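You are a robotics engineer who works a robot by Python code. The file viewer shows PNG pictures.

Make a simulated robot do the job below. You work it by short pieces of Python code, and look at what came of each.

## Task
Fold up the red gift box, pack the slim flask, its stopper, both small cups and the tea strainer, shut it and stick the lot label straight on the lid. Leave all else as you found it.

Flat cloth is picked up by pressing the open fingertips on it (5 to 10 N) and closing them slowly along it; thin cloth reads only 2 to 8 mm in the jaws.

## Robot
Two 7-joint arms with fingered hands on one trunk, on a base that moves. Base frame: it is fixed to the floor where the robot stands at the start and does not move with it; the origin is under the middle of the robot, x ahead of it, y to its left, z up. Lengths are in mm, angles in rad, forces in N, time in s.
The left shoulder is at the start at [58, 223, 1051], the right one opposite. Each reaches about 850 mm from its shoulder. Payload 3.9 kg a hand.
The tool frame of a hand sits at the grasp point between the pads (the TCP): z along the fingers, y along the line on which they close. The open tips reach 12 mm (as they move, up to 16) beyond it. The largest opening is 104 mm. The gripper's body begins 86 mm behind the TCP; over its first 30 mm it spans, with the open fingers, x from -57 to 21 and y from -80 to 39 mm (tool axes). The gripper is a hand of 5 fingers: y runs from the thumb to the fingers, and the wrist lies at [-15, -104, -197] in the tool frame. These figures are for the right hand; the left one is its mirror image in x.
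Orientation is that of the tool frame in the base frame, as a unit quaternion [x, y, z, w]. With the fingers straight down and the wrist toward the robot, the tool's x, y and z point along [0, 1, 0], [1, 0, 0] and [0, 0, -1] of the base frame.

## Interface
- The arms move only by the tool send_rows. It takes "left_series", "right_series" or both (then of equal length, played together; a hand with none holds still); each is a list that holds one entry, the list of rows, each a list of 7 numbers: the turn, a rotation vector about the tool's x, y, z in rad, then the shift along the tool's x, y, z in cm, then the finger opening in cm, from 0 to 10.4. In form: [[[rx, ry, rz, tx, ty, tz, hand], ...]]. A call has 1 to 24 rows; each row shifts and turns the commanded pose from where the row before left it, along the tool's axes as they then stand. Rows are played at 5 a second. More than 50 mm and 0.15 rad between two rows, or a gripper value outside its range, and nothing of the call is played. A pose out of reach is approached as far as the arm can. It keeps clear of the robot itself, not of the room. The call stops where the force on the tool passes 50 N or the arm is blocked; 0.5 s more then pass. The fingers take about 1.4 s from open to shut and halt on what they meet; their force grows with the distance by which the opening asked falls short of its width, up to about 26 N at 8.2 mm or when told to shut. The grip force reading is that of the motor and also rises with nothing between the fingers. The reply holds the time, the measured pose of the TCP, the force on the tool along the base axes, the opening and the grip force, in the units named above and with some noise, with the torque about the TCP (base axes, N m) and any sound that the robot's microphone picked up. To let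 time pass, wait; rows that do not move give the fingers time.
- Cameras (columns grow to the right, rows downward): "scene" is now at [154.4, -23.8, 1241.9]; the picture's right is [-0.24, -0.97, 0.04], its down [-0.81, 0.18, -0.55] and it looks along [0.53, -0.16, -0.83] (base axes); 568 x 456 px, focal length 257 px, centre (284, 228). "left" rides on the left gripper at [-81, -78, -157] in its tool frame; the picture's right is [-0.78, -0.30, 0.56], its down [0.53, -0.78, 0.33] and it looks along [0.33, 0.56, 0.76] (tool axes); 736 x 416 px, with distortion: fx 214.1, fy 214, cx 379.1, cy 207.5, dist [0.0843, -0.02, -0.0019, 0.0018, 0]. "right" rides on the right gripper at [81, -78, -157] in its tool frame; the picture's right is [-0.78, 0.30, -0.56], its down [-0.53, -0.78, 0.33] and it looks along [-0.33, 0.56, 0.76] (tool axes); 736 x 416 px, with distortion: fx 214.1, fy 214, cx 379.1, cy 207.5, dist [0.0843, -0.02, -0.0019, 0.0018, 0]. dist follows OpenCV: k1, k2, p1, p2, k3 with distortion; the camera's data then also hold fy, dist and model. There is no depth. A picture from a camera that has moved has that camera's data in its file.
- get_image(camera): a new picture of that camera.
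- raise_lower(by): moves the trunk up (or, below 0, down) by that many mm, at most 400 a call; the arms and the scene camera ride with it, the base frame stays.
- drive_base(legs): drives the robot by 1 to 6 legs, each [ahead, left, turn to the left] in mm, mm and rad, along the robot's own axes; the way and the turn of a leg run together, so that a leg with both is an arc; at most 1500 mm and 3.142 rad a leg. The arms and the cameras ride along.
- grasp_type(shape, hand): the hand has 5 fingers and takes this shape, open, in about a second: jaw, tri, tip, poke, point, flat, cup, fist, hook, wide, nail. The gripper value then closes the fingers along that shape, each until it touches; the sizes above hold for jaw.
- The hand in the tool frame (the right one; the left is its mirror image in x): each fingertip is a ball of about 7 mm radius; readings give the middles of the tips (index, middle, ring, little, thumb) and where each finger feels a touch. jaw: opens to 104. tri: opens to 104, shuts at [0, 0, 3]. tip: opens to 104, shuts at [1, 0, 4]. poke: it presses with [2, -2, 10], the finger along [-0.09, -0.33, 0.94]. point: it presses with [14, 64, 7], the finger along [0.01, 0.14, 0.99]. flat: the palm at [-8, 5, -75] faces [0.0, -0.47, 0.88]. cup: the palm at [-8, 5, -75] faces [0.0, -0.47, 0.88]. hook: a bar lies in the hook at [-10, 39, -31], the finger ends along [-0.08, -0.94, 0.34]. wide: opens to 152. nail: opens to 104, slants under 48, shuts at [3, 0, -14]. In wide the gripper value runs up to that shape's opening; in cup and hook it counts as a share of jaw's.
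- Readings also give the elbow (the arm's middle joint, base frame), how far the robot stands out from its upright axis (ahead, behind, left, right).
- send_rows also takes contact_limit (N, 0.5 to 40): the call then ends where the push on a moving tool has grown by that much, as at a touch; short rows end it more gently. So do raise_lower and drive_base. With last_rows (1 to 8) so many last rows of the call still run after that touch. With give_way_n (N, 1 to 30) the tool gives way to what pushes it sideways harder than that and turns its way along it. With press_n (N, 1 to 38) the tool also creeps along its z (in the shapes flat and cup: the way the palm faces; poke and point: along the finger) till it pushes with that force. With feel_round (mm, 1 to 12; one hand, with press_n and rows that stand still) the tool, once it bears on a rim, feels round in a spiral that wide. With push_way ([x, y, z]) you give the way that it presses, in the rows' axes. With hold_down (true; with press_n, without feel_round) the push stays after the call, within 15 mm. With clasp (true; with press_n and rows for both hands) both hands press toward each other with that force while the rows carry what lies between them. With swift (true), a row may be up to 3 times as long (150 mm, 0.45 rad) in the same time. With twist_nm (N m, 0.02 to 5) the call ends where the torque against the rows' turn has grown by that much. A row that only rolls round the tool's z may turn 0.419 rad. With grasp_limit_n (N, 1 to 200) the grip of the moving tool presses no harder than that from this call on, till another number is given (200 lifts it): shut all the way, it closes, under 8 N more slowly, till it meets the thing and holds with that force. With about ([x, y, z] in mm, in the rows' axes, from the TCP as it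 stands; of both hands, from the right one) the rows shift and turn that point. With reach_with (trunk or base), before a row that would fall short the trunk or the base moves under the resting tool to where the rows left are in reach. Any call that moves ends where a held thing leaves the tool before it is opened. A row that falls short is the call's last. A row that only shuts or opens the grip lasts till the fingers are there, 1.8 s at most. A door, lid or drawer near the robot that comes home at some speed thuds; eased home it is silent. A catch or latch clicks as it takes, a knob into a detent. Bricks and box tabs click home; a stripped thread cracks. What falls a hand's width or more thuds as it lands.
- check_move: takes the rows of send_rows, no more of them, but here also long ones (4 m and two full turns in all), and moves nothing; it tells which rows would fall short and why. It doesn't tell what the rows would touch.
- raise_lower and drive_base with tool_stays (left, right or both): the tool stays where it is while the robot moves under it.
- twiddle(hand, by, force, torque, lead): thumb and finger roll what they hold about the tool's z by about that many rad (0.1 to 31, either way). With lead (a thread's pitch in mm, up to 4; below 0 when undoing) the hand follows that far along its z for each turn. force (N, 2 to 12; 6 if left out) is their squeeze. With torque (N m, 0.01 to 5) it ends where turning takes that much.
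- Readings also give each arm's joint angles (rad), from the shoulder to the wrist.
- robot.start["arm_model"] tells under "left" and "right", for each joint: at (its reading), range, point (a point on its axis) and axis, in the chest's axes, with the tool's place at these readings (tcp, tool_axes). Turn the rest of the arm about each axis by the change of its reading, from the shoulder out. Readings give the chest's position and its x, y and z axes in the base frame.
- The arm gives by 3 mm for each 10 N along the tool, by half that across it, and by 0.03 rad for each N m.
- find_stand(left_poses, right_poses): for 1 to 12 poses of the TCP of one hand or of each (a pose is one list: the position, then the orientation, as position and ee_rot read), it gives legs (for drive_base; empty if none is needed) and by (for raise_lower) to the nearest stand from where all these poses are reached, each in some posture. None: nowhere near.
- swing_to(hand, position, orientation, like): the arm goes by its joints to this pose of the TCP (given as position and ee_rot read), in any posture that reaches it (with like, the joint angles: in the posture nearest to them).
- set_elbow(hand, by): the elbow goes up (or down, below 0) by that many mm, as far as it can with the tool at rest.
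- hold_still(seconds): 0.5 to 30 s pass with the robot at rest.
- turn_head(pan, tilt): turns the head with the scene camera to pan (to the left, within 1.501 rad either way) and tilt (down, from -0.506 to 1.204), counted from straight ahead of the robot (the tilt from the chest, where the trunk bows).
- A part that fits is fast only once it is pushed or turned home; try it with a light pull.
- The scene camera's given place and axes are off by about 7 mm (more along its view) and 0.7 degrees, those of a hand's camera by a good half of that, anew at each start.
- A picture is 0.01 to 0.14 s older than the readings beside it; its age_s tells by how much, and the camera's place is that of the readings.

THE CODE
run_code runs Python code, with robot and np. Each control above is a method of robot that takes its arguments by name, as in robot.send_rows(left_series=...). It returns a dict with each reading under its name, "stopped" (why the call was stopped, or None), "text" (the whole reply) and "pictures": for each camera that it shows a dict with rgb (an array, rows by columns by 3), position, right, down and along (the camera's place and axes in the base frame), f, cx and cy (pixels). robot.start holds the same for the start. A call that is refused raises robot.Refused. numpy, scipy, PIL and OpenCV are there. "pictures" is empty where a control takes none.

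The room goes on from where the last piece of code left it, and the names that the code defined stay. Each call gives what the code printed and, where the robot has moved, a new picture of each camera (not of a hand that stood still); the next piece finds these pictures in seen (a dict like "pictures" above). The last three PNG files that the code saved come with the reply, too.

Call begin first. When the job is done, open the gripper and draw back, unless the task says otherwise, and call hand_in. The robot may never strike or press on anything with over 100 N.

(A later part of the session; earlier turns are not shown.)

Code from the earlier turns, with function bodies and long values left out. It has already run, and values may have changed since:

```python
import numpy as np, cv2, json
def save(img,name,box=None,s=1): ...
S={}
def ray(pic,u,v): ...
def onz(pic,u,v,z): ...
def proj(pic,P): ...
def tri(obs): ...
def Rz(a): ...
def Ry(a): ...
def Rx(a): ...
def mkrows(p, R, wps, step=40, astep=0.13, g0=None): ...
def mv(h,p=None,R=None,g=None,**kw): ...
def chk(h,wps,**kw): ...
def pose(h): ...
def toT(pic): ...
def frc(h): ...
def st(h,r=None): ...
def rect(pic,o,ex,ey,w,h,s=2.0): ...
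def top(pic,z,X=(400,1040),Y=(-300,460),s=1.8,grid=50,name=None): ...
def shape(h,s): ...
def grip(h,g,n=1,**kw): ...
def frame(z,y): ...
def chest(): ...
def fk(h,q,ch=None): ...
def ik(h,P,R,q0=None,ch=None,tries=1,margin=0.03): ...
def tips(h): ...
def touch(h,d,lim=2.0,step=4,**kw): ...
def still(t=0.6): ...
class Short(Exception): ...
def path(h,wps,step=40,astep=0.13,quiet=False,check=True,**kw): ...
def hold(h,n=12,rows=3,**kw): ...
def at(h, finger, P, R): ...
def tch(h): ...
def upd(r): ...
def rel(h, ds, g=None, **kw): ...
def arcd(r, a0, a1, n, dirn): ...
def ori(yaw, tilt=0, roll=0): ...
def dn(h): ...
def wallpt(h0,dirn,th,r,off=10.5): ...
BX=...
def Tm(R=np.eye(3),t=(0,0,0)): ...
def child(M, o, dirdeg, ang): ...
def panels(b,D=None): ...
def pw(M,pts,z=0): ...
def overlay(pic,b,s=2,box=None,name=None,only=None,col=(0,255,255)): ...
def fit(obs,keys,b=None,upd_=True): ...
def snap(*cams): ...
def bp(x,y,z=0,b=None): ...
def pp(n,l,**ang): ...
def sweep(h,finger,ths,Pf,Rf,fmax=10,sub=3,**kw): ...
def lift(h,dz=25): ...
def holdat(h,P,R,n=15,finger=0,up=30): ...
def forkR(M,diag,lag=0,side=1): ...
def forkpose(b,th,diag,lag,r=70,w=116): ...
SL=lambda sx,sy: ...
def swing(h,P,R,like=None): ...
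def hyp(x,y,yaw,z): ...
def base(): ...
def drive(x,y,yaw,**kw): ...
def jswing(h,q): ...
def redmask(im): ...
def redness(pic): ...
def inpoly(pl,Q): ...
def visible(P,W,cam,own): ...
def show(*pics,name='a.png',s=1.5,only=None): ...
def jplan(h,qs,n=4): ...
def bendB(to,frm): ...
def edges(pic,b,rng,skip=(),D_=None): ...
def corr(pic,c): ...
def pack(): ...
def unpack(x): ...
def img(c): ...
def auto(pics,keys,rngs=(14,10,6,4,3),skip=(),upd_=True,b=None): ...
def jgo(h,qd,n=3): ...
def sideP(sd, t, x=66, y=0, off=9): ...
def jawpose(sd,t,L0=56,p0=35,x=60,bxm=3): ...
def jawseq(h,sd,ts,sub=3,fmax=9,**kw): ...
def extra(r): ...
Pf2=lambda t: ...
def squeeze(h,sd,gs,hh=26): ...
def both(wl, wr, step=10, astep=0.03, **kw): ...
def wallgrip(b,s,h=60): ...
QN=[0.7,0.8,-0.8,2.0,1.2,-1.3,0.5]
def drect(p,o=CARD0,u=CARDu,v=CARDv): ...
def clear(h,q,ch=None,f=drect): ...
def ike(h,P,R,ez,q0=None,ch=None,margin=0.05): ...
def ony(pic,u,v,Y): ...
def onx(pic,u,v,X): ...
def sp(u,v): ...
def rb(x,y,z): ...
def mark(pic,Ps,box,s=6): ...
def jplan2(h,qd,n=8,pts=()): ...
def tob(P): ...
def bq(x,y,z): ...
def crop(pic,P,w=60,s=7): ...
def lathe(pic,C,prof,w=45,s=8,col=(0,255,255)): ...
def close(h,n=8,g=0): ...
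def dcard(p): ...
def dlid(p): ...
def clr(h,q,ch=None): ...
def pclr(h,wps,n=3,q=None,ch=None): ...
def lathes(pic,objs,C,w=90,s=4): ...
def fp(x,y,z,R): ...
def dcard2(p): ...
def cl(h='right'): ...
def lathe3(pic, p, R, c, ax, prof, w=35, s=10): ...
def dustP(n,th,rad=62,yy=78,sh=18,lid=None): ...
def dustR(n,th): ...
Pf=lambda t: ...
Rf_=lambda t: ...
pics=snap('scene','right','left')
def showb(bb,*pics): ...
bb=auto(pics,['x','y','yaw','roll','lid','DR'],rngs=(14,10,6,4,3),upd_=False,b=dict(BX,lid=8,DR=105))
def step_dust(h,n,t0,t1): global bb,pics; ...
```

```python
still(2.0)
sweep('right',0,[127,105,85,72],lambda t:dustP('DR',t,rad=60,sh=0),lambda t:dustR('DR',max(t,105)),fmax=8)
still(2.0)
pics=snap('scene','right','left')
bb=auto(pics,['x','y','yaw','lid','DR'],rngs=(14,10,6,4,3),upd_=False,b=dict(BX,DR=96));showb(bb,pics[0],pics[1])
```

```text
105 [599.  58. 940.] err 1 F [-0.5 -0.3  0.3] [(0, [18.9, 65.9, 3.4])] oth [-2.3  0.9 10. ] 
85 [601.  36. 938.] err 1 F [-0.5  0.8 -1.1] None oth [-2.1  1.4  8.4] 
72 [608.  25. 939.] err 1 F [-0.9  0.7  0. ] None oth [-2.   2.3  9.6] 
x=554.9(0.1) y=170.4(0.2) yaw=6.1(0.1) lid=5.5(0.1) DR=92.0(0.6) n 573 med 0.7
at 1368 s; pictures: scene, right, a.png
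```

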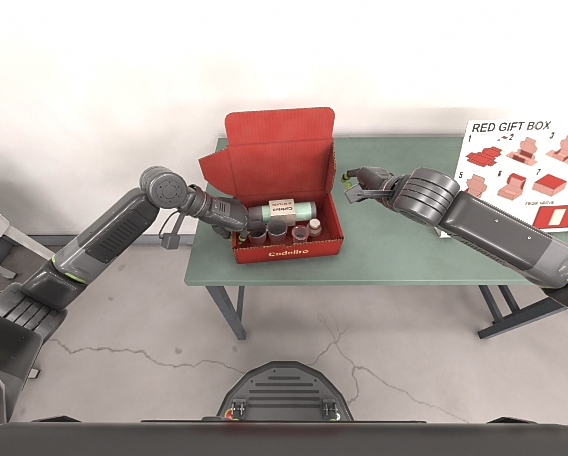

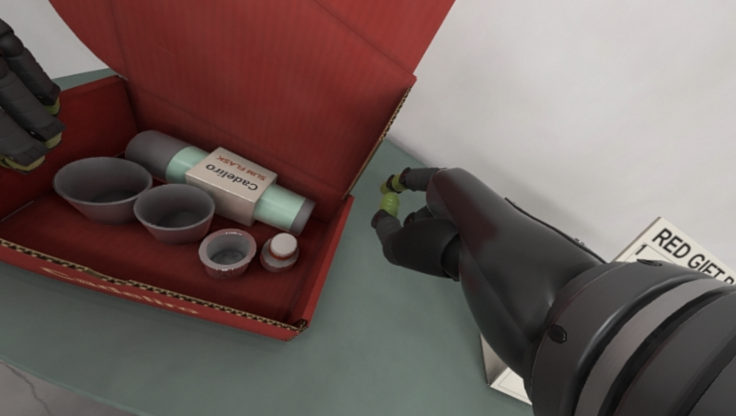

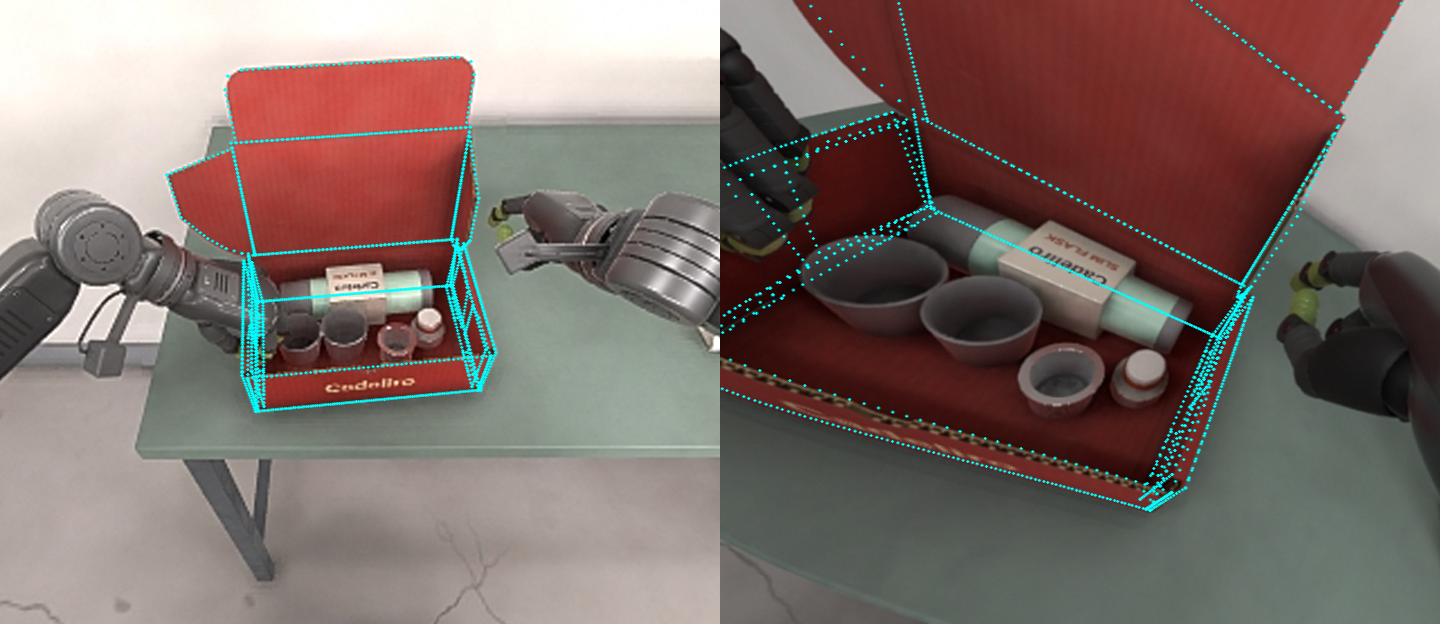

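```python
BX.update(x=bb['x'],y=bb['y'],yaw=bb['yaw'],lid=bb['lid'])
def flapmarks(pic,n,angs,box,s):
    sg=1 if n=='DL' else -1
    im=cv2.resize(np.ascontiguousarray(pic['rgb'][box[1]:box[3],box[0]:box[2]]),None,fx=s,fy=s,interpolation=cv2.INTER_CUBIC)
    for a,col in zip(angs,((0,255,255),(255,255,0),(0,255,0))):
        Ps=[pp(n,(72.3,-sg*y,0),**{n:a}) for y in(69,90,110,128)]+[pp(n,(0,-sg*154,0)),pp(n,(0,-sg*2,0))]
        for u,v in proj(pic,np.array(Ps)): cv2.circle(im,(int((u+.5-box[0])*s),int((v+.5-box[1])*s)),3,col,-1)
    return im
save(np.hstack([flapmarks(pics[1],'DR',(90,95,100),(330,60,440,220),5),flapmarks(pics[0],'DR',(90,95,100),(300,125,355,205),10)]),'a.png')
```

```text
at 1368 s; pictures: a.png
```

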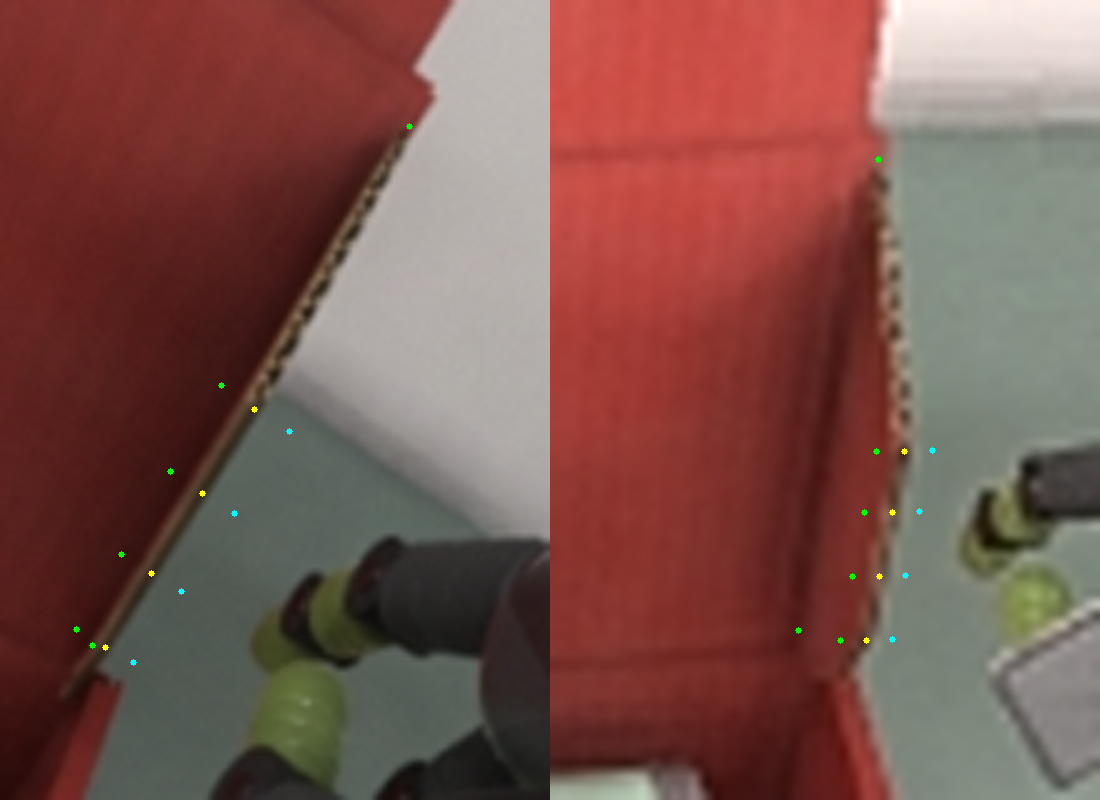

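```python
BX.update(DR=95)
# left lets go
p,R=pose('left');grip('left',4.0,n=3)
path('left',[(p+[0,0,45],R),(p+[-10,60,120],R)],step=15,quiet=True)
shape('left','point')
# right to the right wall
p,R=pose('right');path('right',[(p+[-70,-40,20],R)],step=25,quiet=True)
shape('right','jaw');grip('right',4.0,n=2)
pics=snap('scene','right','left');auto(pics,['x','y','yaw','lid'])
RhR=ori(BX['yaw']+90,0,-15);print(RhR[:,2].round(2))
PhR=bp(-42,-129,59)
W=[(PhR+[-30,-25,100],RhR),(PhR+[-8,0,45],RhR)];pclr('right',W,2)
path('right',W,step=30,quiet=True);path('right',[(PhR,RhR)],step=8,contact_limit=2.5)
close('right',15);print(S['right_joint angles'])
hold('right',10,push_way=dn('right'))
R=dustR('DL',0)
W=[(at('left',0,bp(40,218,165),R),R),(at('left',0,bp(110,214,162),R),R),(at('left',0,dustP('DL',-9),R),R)]
pclr('left',W,2)
```

```text
x=555.6(0.1) y=169.5(0.1) yaw=6.0(0.1) lid=5.8(0.1) n 666 med 0.7
[ 0.26  0.03 -0.97]
[488.  -9. 943.] 0.00 card w337 f337 h295 c395 k261 | box w287 f287 h163 c260 k61 el [196.0, -341.0, 1088.0]
[497.  12. 940.] 0.00 card w295 f295 h295 c337 k255 | box w240 f240 h129 c254 k58 el [257.0, -299.0, 1069.0]
[508.  24. 913.] 0.00 card w283 f283 h283 c325 k252 | box w210 f210 h106 c223 k41 el [265.0, -287.0, 1056.0]
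[519.  37. 886.] 0.00 card w273 f273 h273 c314 k252 | box w182 f182 h87 c191 k25 el [272.0, -274.0, 1042.0]
right p [527.6  36.4 838.2] z [ 0.26  0.03 -0.96] y [-0.1  1.   0. ] F [-0.1 -0.5  0. ] gap 39.7 gf 0.2 stop None t 1385.0
right p [526.4  36.8 839.5] z [ 0.26  0.03 -0.96] y [-0.1   0.99  0.  ] F [-1.6  1.5 -0.5] gap 2.2 gf 15.2 stop None t 1387.7
[[4.5, 3.5, 4.3], [-11.4, 2.0, 3.6], [-29.0, 3.1, 0.2], [-42.9, 2.6, -10.5], [0.0, -7.2, 2.9]]
[1.0, 0.817, -1.185, 1.698, 1.571, -0.963, -1.096]
right p [527.6  37.  837.8] z [ 0.27  0.03 -0.96] y [-0.1   0.99  0.  ] F [-0.7  0.9 10.4] gap 2.2 gf 15.3 stop None t 1388.4
[517. 401. 946.] 0.00 card w818 f818 h712 c774 k611 | box w252 f252 h136 c259 k59 el [226.0, 648.0, 1023.0]
[544. 446. 932.] 0.00 card w868 f868 h764 c794 k660 | box w275 f275 h152 c248 k53 el [204.0, 657.0, 1019.0]
[579. 447. 930.] 0.00 card w862 f862 h761 c786 k659 | box w260 f260 h137 c222 k32 el [234.0, 639.0, 1017.0]
[614. 449. 929.] 0.00 card w858 f858 h759 c779 k659 | box w248 f248 h130 c198 k32 el [264.0, 619.0, 1021.0]
[614. 433. 926.] 0.00 card w842 f842 h743 c764 k643 | box w234 f234 h114 c187 k20 el [267.0, 615.0, 1018.0]
[614. 417. 924.] 0.00 card w826 f826 h727 c748 k627 | box w219 f219 h98 c177 k16 el [269.0, 610.0, 1014.0]
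at 1388 s; pictures: scene, right, left
```

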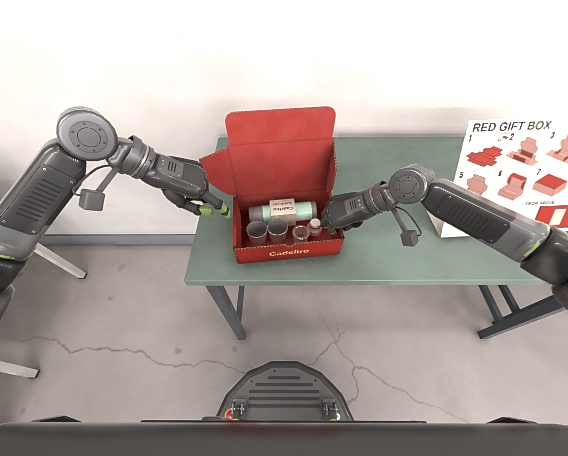

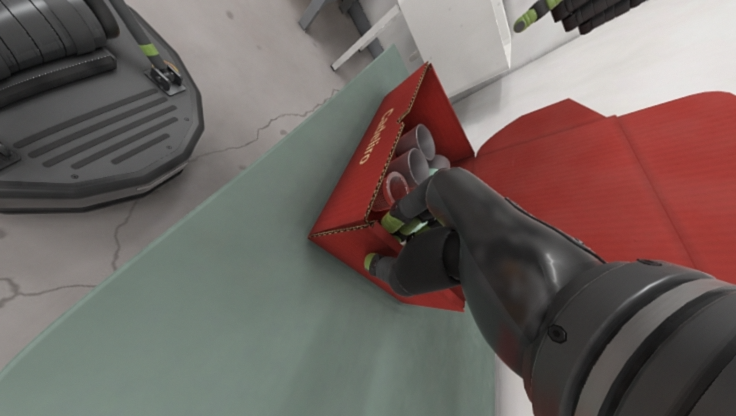

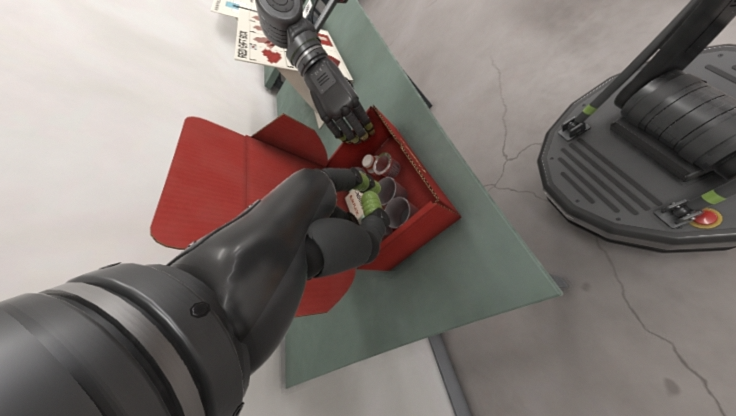

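```python
pics=snap('scene','left');auto(pics,['x','y','yaw','lid'])
R=dustR('DL',0)
path('left',[(at('left',0,bp(10,225,165),R),R)],step=20,quiet=True)
W=[(at('left',0,bp(60,218,165),R),R),(at('left',0,bp(110,214,162),R),R),(at('left',0,dustP('DL',-9),R),R)]
path('left',W[:2],step=20,quiet=True);path('left',W[2:],step=8,contact_limit=2.5);print(tob(tips('left')[0]))
sweep('left',0,[-9,5,20,35,50,65,80,95],lambda t:dustP('DL',t,rad=60),lambda t:dustR('DL',t),fmax=8)
pics=snap('scene','right','left')
bb=auto(pics,['x','y','yaw','lid','DL'],rngs=(14,10,6,4,3),upd_=False,b=dict(BX,lid=10,DL=88));showb(bb,pics[0],pics[2])
```

```text
x=556.2(0.2) y=168.9(0.2) yaw=6.0(0.1) lid=5.9(0.1) n 442 med 0.6
   > right_touch: [[6.5, 2.3, 4.6], [-10.8, 1.3, 3.7], [-28.4, 2.4, 0.3], [-42.7, 2.9, -11.2], [0.2, -7.0, 2.6]]
   > right_touch: [[6.9, 2.2, 4.2], [-10.8, 1.7, 4.2], [-27.7, 2.2, -0.2], [-43.1, 1.8, -11.7], [0.0, -7.2, 2.8]]
   > right_touch: [[5.5, 1.6, 6.0], [-10.7, 2.4, 3.9], [-27.5, 1.6, 0.5], [-42.7, 1.3, -12.3], [0.0, -6.3, 3.6]]
left p [616.2 416.5 924.5] z [ 0.03 -0.25 -0.97] y [ 0.62 -0.75  0.21] F [-0.4 -0.1  0.4] gap 0.0 gf 0.1 stop None t 1394.4
[108.077 182.163 157.977]
5 [621. 360. 939.] err 1 F [-0.3  0.4  1.1] [(0, [-19.7, 52.3, -28.2])] oth [-1.2  0.  10.5] 
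20 [601. 358. 937.] err 3 F [ 1.4  0.8 -0.3] [(0, [-19.7, 53.8, -27.8])] oth [-1.   0.4  8.5] 
35 [588. 348. 940.] err 2 F [ 1.1  1.7 -0.8] [(0, [-19.4, 52.9, -23.6])] oth [-1.1  0.4 11.6] 
50 [578. 339. 937.] err 2 F [ 1.6  1.8 -1.1] [(0, [-18.6, 60.2, -0.2])] oth [-1.5 -1.1 10.2] 
65 [574. 329. 942.] err 3 F [ 1.4  1.9 -0.3] [(0, [-18.7, 62.1, 1.3])] oth [-0.4 -2.3 10.3] 
80 [571. 311. 939.] err 2 F [ 0.2  3.1 -0.6] [(0, [-19.0, 63.1, 1.0])] oth [ 0.8 -1.   9.9] 
95 [573. 299. 940.] err 3 F [0.4 2.6 1.4] [(0, [-18.9, 64.5, 3.9])] oth [-0.1 -0.6  9.9] 
x=557.1(0.1) y=168.0(0.2) yaw=5.4(0.1) lid=10.0(0.1) DL=83.5(1.1) n 543 med 0.8
at 1404 s; pictures: scene, left, a.png
```

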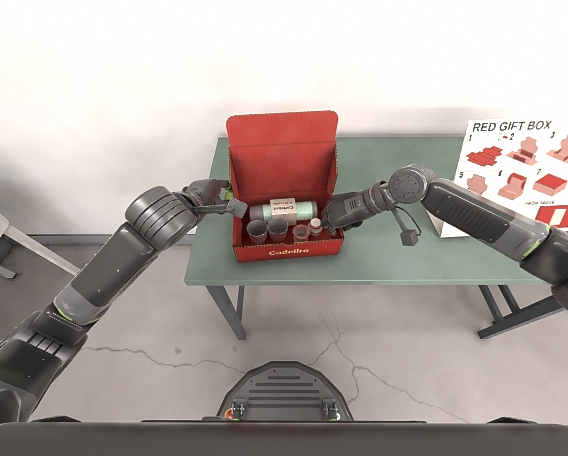

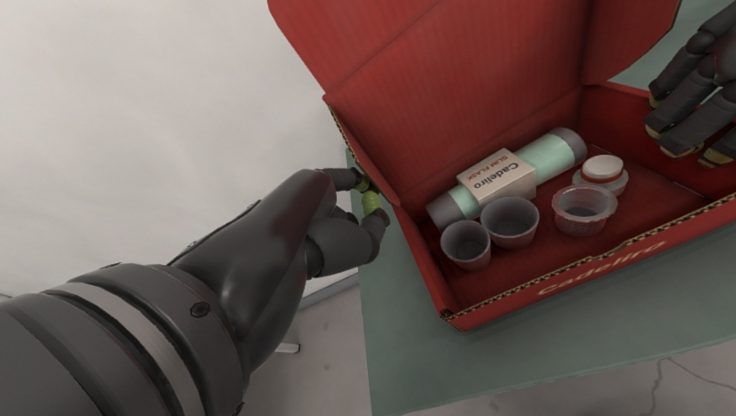

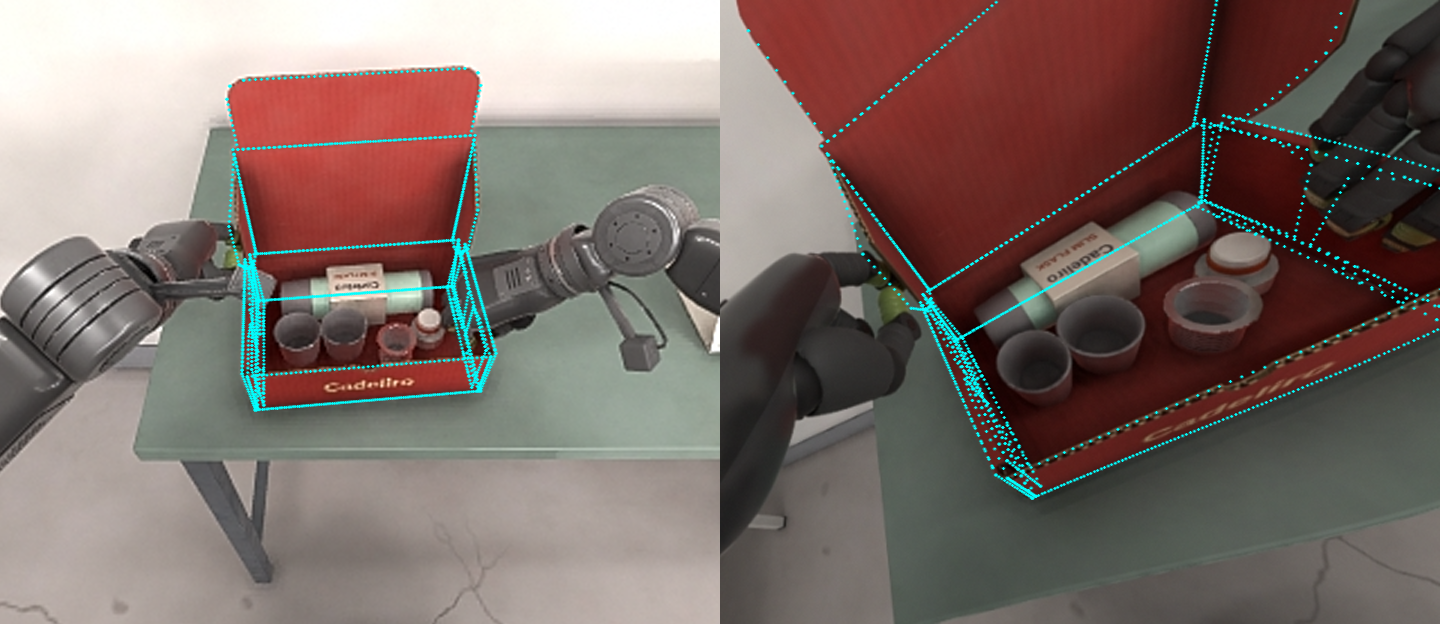

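```python
BX.update(x=bb['x'],y=bb['y'],yaw=bb['yaw'],lid=8)
step_dust('left','DL',92,108);step_dust('left','DL',106,119);step_dust('left','DL',117,129)
showb(bb,pics[0],pics[2])
```

```text
108 [579. 280. 938.] err 3 F [-0.1  2.5 -0.2] [(0, [-17.7, 69.1, 5.9])] oth [ 0.1 -2.6 10.4] 
x=557.1(0.1) y=168.5(0.2) yaw=5.4(0.1) lid=9.6(0.1) DL=110.0(0.5) n 612 med 0.9
119 [583. 272. 937.] err 1 F [-1.2  2.6  1. ] [(0, [-19.1, 68.0, 5.2])] oth [-1.2 -0.6 10.1] 
x=559.3(0.1) y=167.6(0.2) yaw=4.4(0.1) lid=8.4(0.1) DL=117.2(0.5) n 592 med 0.8
129 [593. 261. 937.] err 2 F [-1.6  1.5 -0.4] [(0, [-18.9, 66.6, 6.4])] oth [-0.7 -1.4 10.3] 
x=565.6(0.2) y=165.5(0.2) yaw=1.8(0.1) lid=6.1(0.1) DL=121.8(0.3) n 554 med 0.8
at 1408 s; pictures: scene, left, a.png
```

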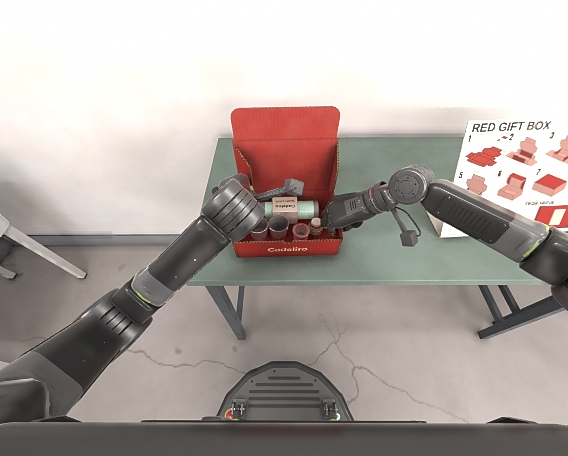

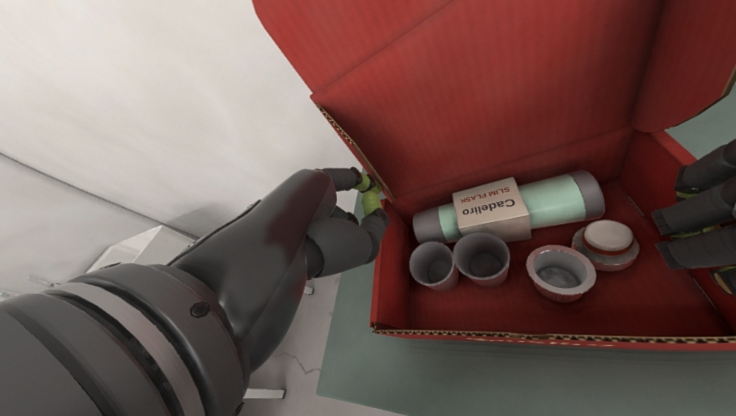

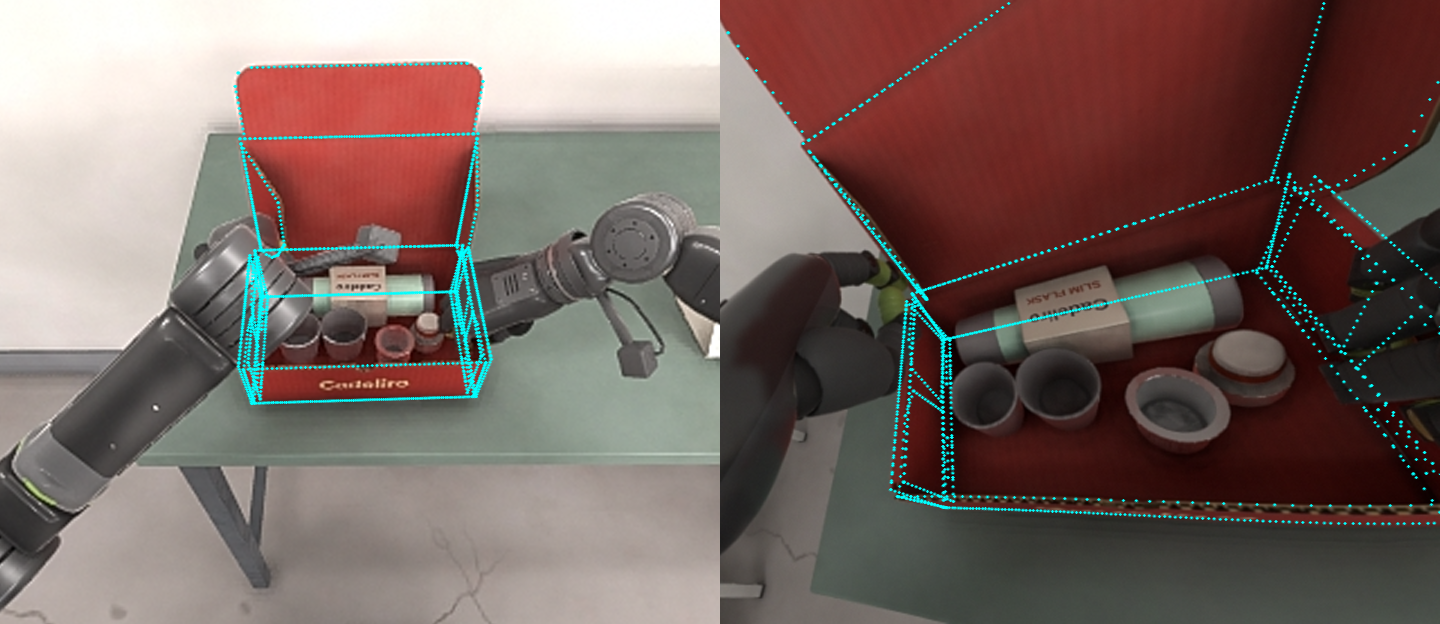

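```python
rel('left',[(0.5,-3,0)]*3);still(0.6)
pics=snap('scene','right','left')
bb=auto(pics,['x','y','yaw','lid','DL'],rngs=(14,10,6,4,3),upd_=False,b=dict(BX,DL=126));BX.update(x=bb['x'],y=bb['y'],yaw=bb['yaw'])
still(1.5)
sweep('left',0,[127,105,85,72],lambda t:dustP('DL',t,rad=60,sh=0),lambda t:dustR('DL',max(t,105)),fmax=8)
still(1.5)
pics=snap('scene','right','left')
bb=auto(pics,['x','y','yaw','lid'],rngs=(10,6,4,3),upd_=True,b=dict(BX,DL=95))
save(np.hstack([flapmarks(pics[2],'DL',(90,95,100),(310,60,420,220),5),flapmarks(pics[0],'DL',(90,95,100),(215,125,270,205),10),flapmarks(pics[0],'DR',(90,95,100),(305,125,360,205),10)]),'a.png')
```

```text
x=565.7(0.2) y=165.5(0.2) yaw=1.8(0.1) lid=5.3(0.1) DL=129.9(0.3) n 570 med 0.9
105 [590. 282. 935.] err 2 F [-0.4  0.3 -0.3] None oth [-0.6 -2.  10. ] 
85 [588. 302. 937.] err 3 F [-0.9  0.7  1.1] None oth [-1.4 -1.6  8.5] 
72 [597. 316. 936.] err 2 F [-0.4  0.8 -0.6] None oth [ 0.5 -0.4  9.5] 
x=566.5(0.1) y=166.1(0.2) yaw=1.8(0.1) lid=6.8(0.1) n 545 med 0.7
at 1417 s; pictures: scene, left, a.png
```

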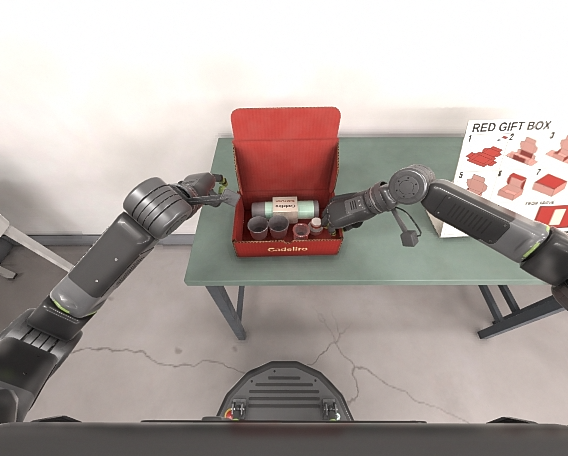

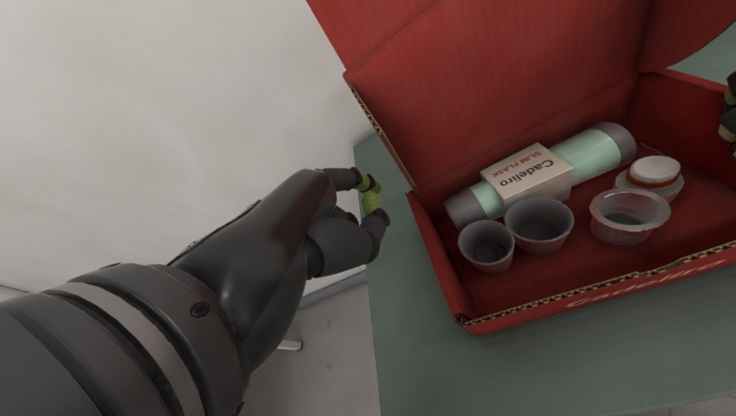

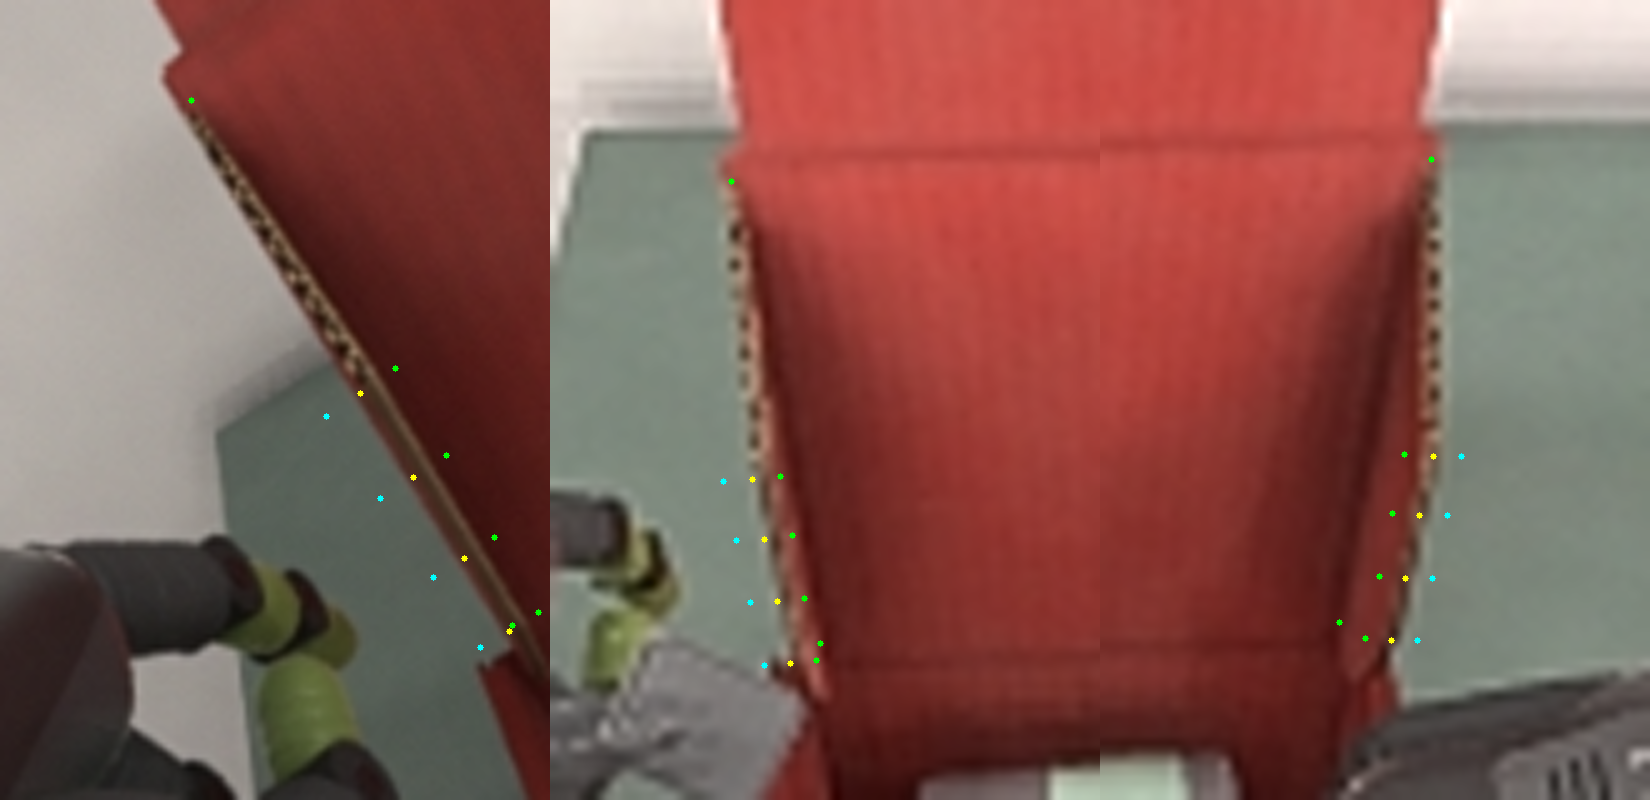

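```python
BX.update(DL=96.5,DR=95)
p,R=pose('right');grip('right',4.0,n=3)
path('right',[(p+[-10,0,45],R),(p+[-60,-50,120],R)],step=15,quiet=True)
p,R=pose('left');path('left',[(p+[-40,50,40],R)],step=20,quiet=True)
pics=snap('scene','right','left');auto(pics,['x','y','yaw','B','lid','F','T'])
LID=101-BX['B']   # lid 11 degrees forward of upright
def supR(psi=35,pitch=15):
    return Rz(BX['yaw'])@Ry(-pitch)@Rz(psi)@frame([1,0,0],[0,-1,0])
Rsup=supR();print(Rsup.round(2))
Psup=pp('lid',(126,0,21),lid=LID);print(Psup,tob(Psup))
for q0 in(None,QN,[0.5,0.3,0,1.8,0,0,0]):
    e,q=ike('right',Psup,Rsup,950,q0);print('%.3f'%e,q.round(2),clr('right',q))
def tuckP(th,rad=63,by=12,lid=None): return pp('T',(rad,by,-9),T=th,lid=LID if lid is None else lid)
def tuckR(th): return ori(BX['yaw']-30,0.27*max(th,0)+3,0)
q=None
for th in(-20,0,50,105):
    R=tuckR(th);P=at('left',0,tuckP(th),R);e,q=ike('left',P,R,1100,q);print(th,tob(tuckP(th)).round(0),'%.3f'%e,q.round(2),clr('left',q).split('|')[1])
```

```text
x=565.3(0.1) y=166.9(0.2) yaw=1.8(0.1) B=89.1(0.1) lid=-1.2(0.1) F=86.8(0.2) T=0.7(0.6) n 623 med 0.7
[[-0.26  0.58  0.77]
 [-0.01 -0.8   0.6 ]
 [ 0.97  0.15  0.21]]
[603.875 168.134 981.169] [ 38.569   0.    199.669]
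0.000 [ 0.76  0.36 -1.39  1.66  2.05  1.29  0.18] card w438 f327 h397 c457 k351 | box w98 f98 h69 c166 k38 el [287.0, -146.0, 949.0]
0.000 [ 0.05 -0.35 -0.24  1.66  0.81  0.21  0.39] card w438 f438 h397 c457 k351 | box w98 f98 h69 c166 k38 el [101.0, 69.0, 874.0]
0.000 [ 0.05 -0.35 -0.24  1.66  0.81  0.21  0.39] card w438 f438 h397 c457 k351 | box w98 f98 h69 c166 k38 el [101.0, 69.0, 874.0]
-20 [ 71.  12. 298.] 0.000 [ 1.3   0.4  -0.86  1.73  0.93 -1.59  0.53]  box w234 f234 h113 c224 k23 el [375.0, 512.0, 1100.0]
0 [ 49.  12. 301.] 0.000 [ 1.3   0.43 -0.87  1.81  0.95 -1.62  0.59]  box w252 f251 h131 c244 k35 el [372.0, 519.0, 1100.0]
50 [  2.  12. 276.] 0.000 [ 1.27  0.67 -1.12  2.18  0.75 -1.32  0.91]  box w280 f280 h167 c277 k79 el [334.0, 587.0, 1100.0]
105 [ -8.  12. 218.] 0.000 [ 1.27  0.8  -1.58  2.26  0.09 -1.01  1.37]  box w243 f243 h126 c237 k57 el [307.0, 619.0, 1100.0]
at 1423 s; pictures: scene, right, left
```

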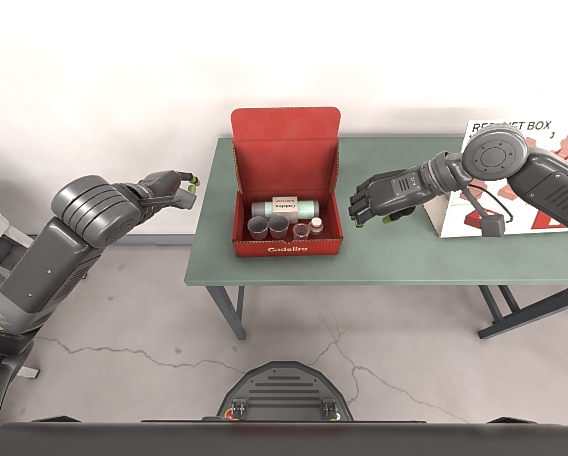

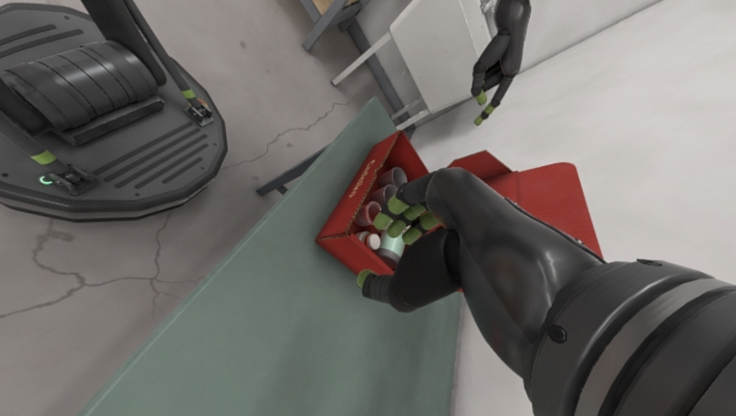

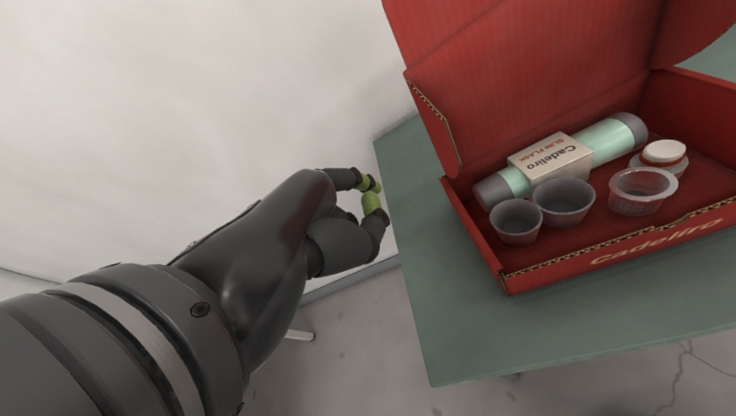

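```python
Ppre=Psup+[-110,-20,30]
sols=[]
for q0 in([0.76,0.36,-1.39,1.66,2.05,1.29,0.18],[0.76,0.36,-1.39,1.66,-1.09,-1.29,-2.9],[0.76,0.36,-1.39,1.66,-1.09,-1.29,2.9],[0.5,0.1,-0.9,1.9,1.6,0.8,0.2]):
    e,q=ike('right',Ppre,Rsup,950,q0);print('%.3f'%e,q.round(2),clr('right',q));sols.append(q)
print(S['right_joint angles']);jplan2('right',sols[0],8)
```

```text
0.000 [ 0.71  0.5  -1.53  2.07  2.01  1.54  0.  ] card w481 f336 h422 c506 k360 | box w211 f211 h132 c253 k81 el [263.0, -188.0, 950.0]
0.002 [ 1.09  0.44 -1.94  2.07 -0.92 -1.86 -2.95] card w481 f316 h422 c506 k360 | box w210 f210 h132 c252 k81 el [336.0, -172.0, 1024.0]
0.004 [ 0.15  0.31 -0.92  2.07 -1.39 -0.97  2.95] card w481 f436 h422 c506 k360 | box w211 f211 h133 c253 k81 el [124.0, -132.0, 867.0]
0.000 [ 0.71  0.5  -1.53  2.07  2.    1.54 -0.  ] card w481 f336 h422 c506 k360 | box w211 f211 h132 c253 k81 el [262.0, -188.0, 949.0]
[1.096, 1.087, -1.038, 2.018, 1.724, -1.124, -0.96]
[466. -12. 959.] z [ 0.27  0.02 -0.96] el [ 227. -330. 1108.] wr [ 438. -118. 1153.] []
[475.  68. 961.] z [ 0.25  0.28 -0.93] el [ 240. -317. 1089.] wr [ 437.  -88. 1116.] []
[480. 134. 977.] z [ 0.24  0.52 -0.82] el [ 251. -302. 1069.] wr [ 429.  -57. 1081.] []
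[ 485.  181. 1000.] z [ 0.24  0.72 -0.65] el [ 259. -286. 1049.] wr [ 416.  -27. 1048.] []
[ 492.  207. 1023.] z [ 0.28  0.85 -0.44] el [ 265. -269. 1028.] wr [ 398.    4. 1019.] []
[ 500.  213. 1039.] z [ 0.36  0.91 -0.22] el [ 269. -250. 1008.] wr [375.  33. 993.] []
[ 506.  203. 1043.] z [ 0.48  0.88 -0.02] el [ 269. -230.  988.] wr [348.  62. 970.] []
[ 506.  180. 1033.] z [0.62 0.77 0.13] el [ 267. -210.  968.] wr [318.  89. 953.] []
[ 494.  148. 1011.] z [0.77 0.6  0.21] el [ 263. -188.  950.] wr [285. 114. 939.] []
at 1423 s; pictures: none, as the robot has not moved
```

```python
R=tuckR(0)
p,R0_=pose('left')
path('left',[(p+[-20,0,170],R),(at('left',0,bp(60,90,370),R),R)],step=30);print(S['left_joint angles'])
grip('right',0,n=2,grasp_limit_n=200)
e,q=ike('right',Psup+[-125,-20,35],Rsup,950,sols[0]);jgo('right',q,3)
path('right',[(Psup+[-40,0,0],Rsup)],step=15,contact_limit=3,quiet=True)
path('right',[(Psup,Rsup)],step=8,contact_limit=3);print(tob(tips('right')).round(0).tolist(),S['right_joint angles'],S['right_elbow'])
```

```text
left p [ 577.5  299.5 1147.1] z [ 0.04 -0.01 -1.  ] y [ 0.88 -0.47  0.04] F [-0.7  0.1  0.2] gap 0.1 gf 0.1 stop None t 1426.3
[1.415, 0.559, -0.754, 1.744, 1.131, -1.698, 0.442]
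Traceback (most recent call last):
  File "code196", line 5, in <module>
    e,q=ike('right',Psup+[-125,-20,35],Rsup,950,sols[0]);jgo('right',q,3)
                                                         ~~~^^^^^^^^^^^^^
  File "code87", line 6, in jgo
    upd(robot.swing_to(hand=h,position=list(map(float,RT@P_)),orientation=list(map(float,Rot.from_matrix(RT@R_).as_quat())),like=list(map(float,q0+(qd-q0)*t))))
        ~~~~~~~~~~~~~~^^^^^^^^^^^^^^^^^^^^^^^^^^^^^^^^^^^^^^^^^^^^^^^^^^^^^^^^^^^^^^^^^^^^^^^^^^^^^^^^^^^^^^^^^^^^^^^^^^^^^^^^^^^^^^^^^^^^^^^^^^^^^^^^^^^^^^^^^
Refused: it found no way there; nothing moved
at 1431 s; pictures: scene, right, left
```

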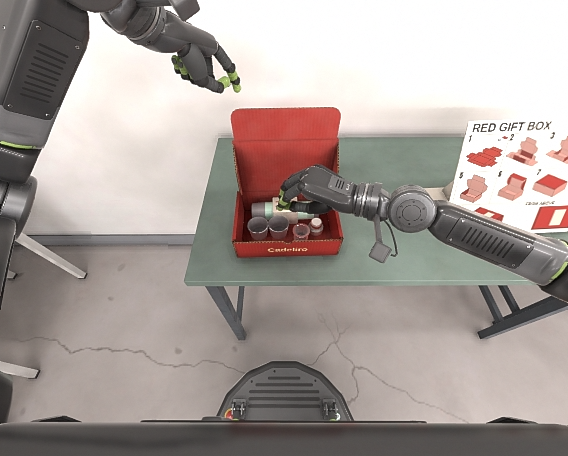

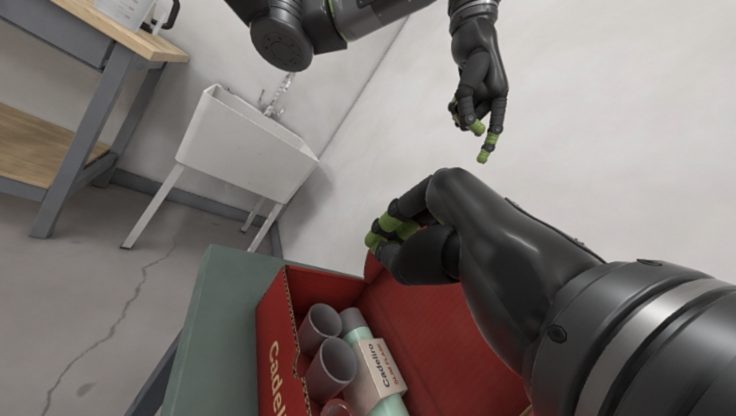

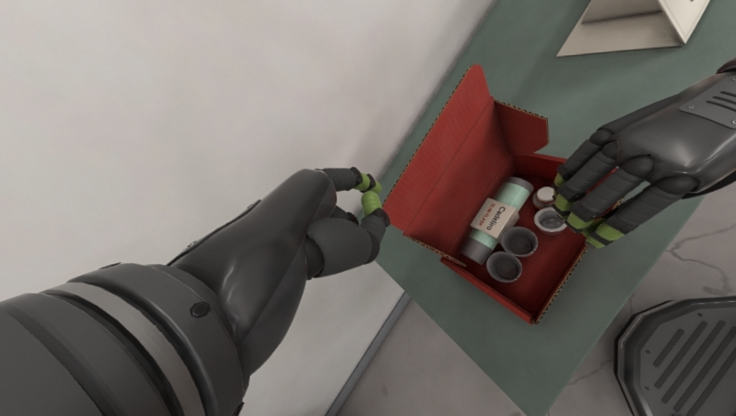

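```python
st('right');print(S['right_joint angles'])
for psi,pitch in((35,15),(45,12),(45,8)):
    Rs_=supR(psi,pitch)
    print(psi,pitch,chk('right',[(Psup+[-90,-10,25],Rs_),(Psup,Rs_)]).split('\n')[0])
q0=np.array(S['right_joint angles']);e,q=ike('right',Psup+[-90,-10,25],supR(45,12),950,sols[0]);print(q.round(2));jplan2('right',q,5)
```

```text
right p [477.9 170.8 993.4] z [ 0.24  0.66 -0.71] y [0.26 0.66 0.7 ] F [ 0.6 -0.2  0.3] gap 0.1 gf 25.5 stop None t 1431.0
[0.949, 0.883, -1.189, 2.058, 1.724, -0.236, -0.571]
35 15 right hand would fall short: row 2, 3 (row 2: the arm would meet the robot's body; short by 9.0 mm and 0.436 rad; another posture of the arm reaches the last pose; with reach_with the robot looks for a place from which the rows are in reach)
45 12 every row is in reach
45 8 every row is in reach
[ 0.65  0.57 -1.38  2.07  2.07  1.22  0.  ]
[477. 174. 993.] z [ 0.24  0.66 -0.71] el [ 258. -289. 1052.] wr [ 416.  -31. 1060.] []
[ 479.  202. 1018.] z [ 0.23  0.82 -0.52] el [ 260. -275. 1031.] wr [ 402.   -7. 1031.] []
[ 488.  212. 1036.] z [ 0.27  0.92 -0.3 ] el [ 260. -260. 1010.] wr [ 383.   17. 1005.] []
[ 501.  205. 1042.] z [ 0.36  0.93 -0.1 ] el [ 257. -244.  990.] wr [362.  41. 982.] []
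[ 511.  186. 1032.] z [0.5  0.86 0.06] el [ 252. -227.  970.] wr [337.  64. 963.] []
[ 514.  158. 1006.] z [0.67 0.73 0.15] el [ 245. -210.  950.] wr [310.  86. 947.] []
at 1431 s; pictures: scene
```

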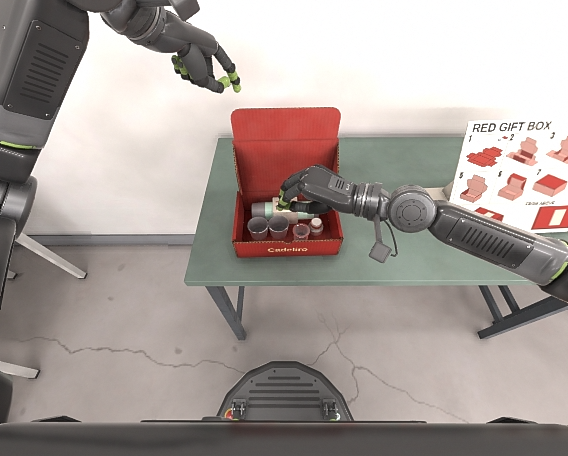

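```python
Rsup=supR(45,12);Psup=pp('lid',(126,12,23),lid=LID)
path('right',[(Psup+[-90,-10,25],Rsup)],step=15,astep=0.1);print(S['right_joint angles'],S['right_elbow'])
path('right',[(Psup+[-35,0,0],Rsup)],step=15,contact_limit=3,quiet=True)
path('right',[(Psup,Rsup)],step=8,contact_limit=3);print(tob(tips('right')).round(0).tolist(),S['right_joint angles'],S['right_elbow'])
```

```text
right p [ 511.7  168.2 1007.1] z [0.67 0.73 0.15] y [ 0.72 -0.68  0.15] F [-0.1  0.1  0.3] gap 0.1 gf 26.4 stop None t 1435.9
[0.035, 0.182, -0.681, 2.063, 1.927, 0.565, -0.4] [101.9, -89.4, 855.8]
right p [601.4 180.8 981.6] z [0.68 0.72 0.15] y [ 0.71 -0.69  0.15] F [-0.2  0.3 -0.8] gap 0.1 gf 26.6 stop None t 1440.7
[[40.0, 12.0, 209.0], [43.0, 14.0, 190.0], [45.0, 10.0, 173.0], [40.0, 1.0, 157.0], [38.0, 11.0, 200.0]] [0.316, 0.185, -0.75, 1.73, 1.873, 0.606, -0.138] [190.2, -81.9, 872.3]
at 1441 s; pictures: scene, right
```

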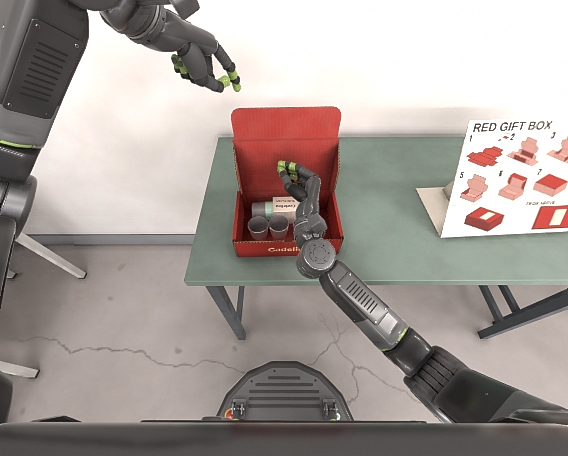

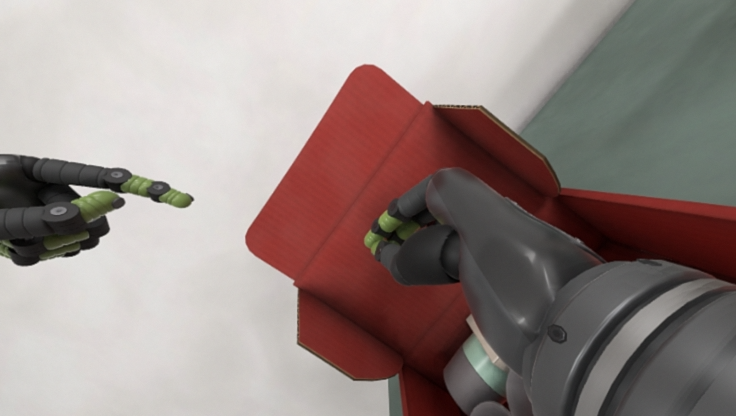

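```python
R=tuckR(0)
def tuckP(th,rad=63,by=4,lid=None): return pp('T',(rad,by,-9),T=th,lid=LID if lid is None else lid)
P0=tuckP(0,lid=BX['lid']-3);print(tob(P0))
path('left',[(at('left',0,P0+[3,0,50],R),R)],step=25,quiet=True)
path('left',[(at('left',0,P0+[3,0,0],R),R)],step=8,contact_limit=2.5,quiet=True);print(tob(tips('left')[0]))
path('left',[(at('left',0,tuckP(0),R),R)],step=8)
sweep('left',0,[0,12,24,36],tuckP,tuckR,fmax=9)
pics=snap('scene','right','left')
bb=auto(pics,['x','y','yaw','lid','T'],rngs=(14,10,6,4,3),upd_=False,b=dict(BX,lid=LID,T=32));showb(bb,pics[0],pics[1])
```

```text
[112.105   4.    301.598]
[115.49    4.886 302.256]
   > left_touch: [[-17.5, 57.4, -1.1], -, -, -, -]
left p [ 565.8  212.7 1079.7] z [ 0.04 -0.03 -1.  ] y [ 0.88 -0.47  0.05] F [ 1.2 -0.6 -0.2] gap 95.8 gf 0.1 stop None t 1447.6
12 [ 602.  173. 1081.] err 1 F [ 0.6 -0.9  1.3] [(0, [-17.5, 57.8, -2.0])] oth [ 0.2 -0.2 -0.2] 
24 [ 590.  172. 1075.] err 1 F [1.9 1.2 2.7] [(0, [-16.2, 59.2, 1.1])] oth [-3.  -0.3 -1.9] 
36 [ 579.  172. 1070.] err 2 F [3.6 0.8 3.5] [(0, [-16.2, 58.8, 0.0])] oth [-5.3 -0.2 -2.9] 
x=566.6(0.1) y=165.7(0.1) yaw=1.6(0.1) lid=17.5(0.1) T=14.6(0.3) n 467 med 0.6
at 1452 s; pictures: scene, left, a.png
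```

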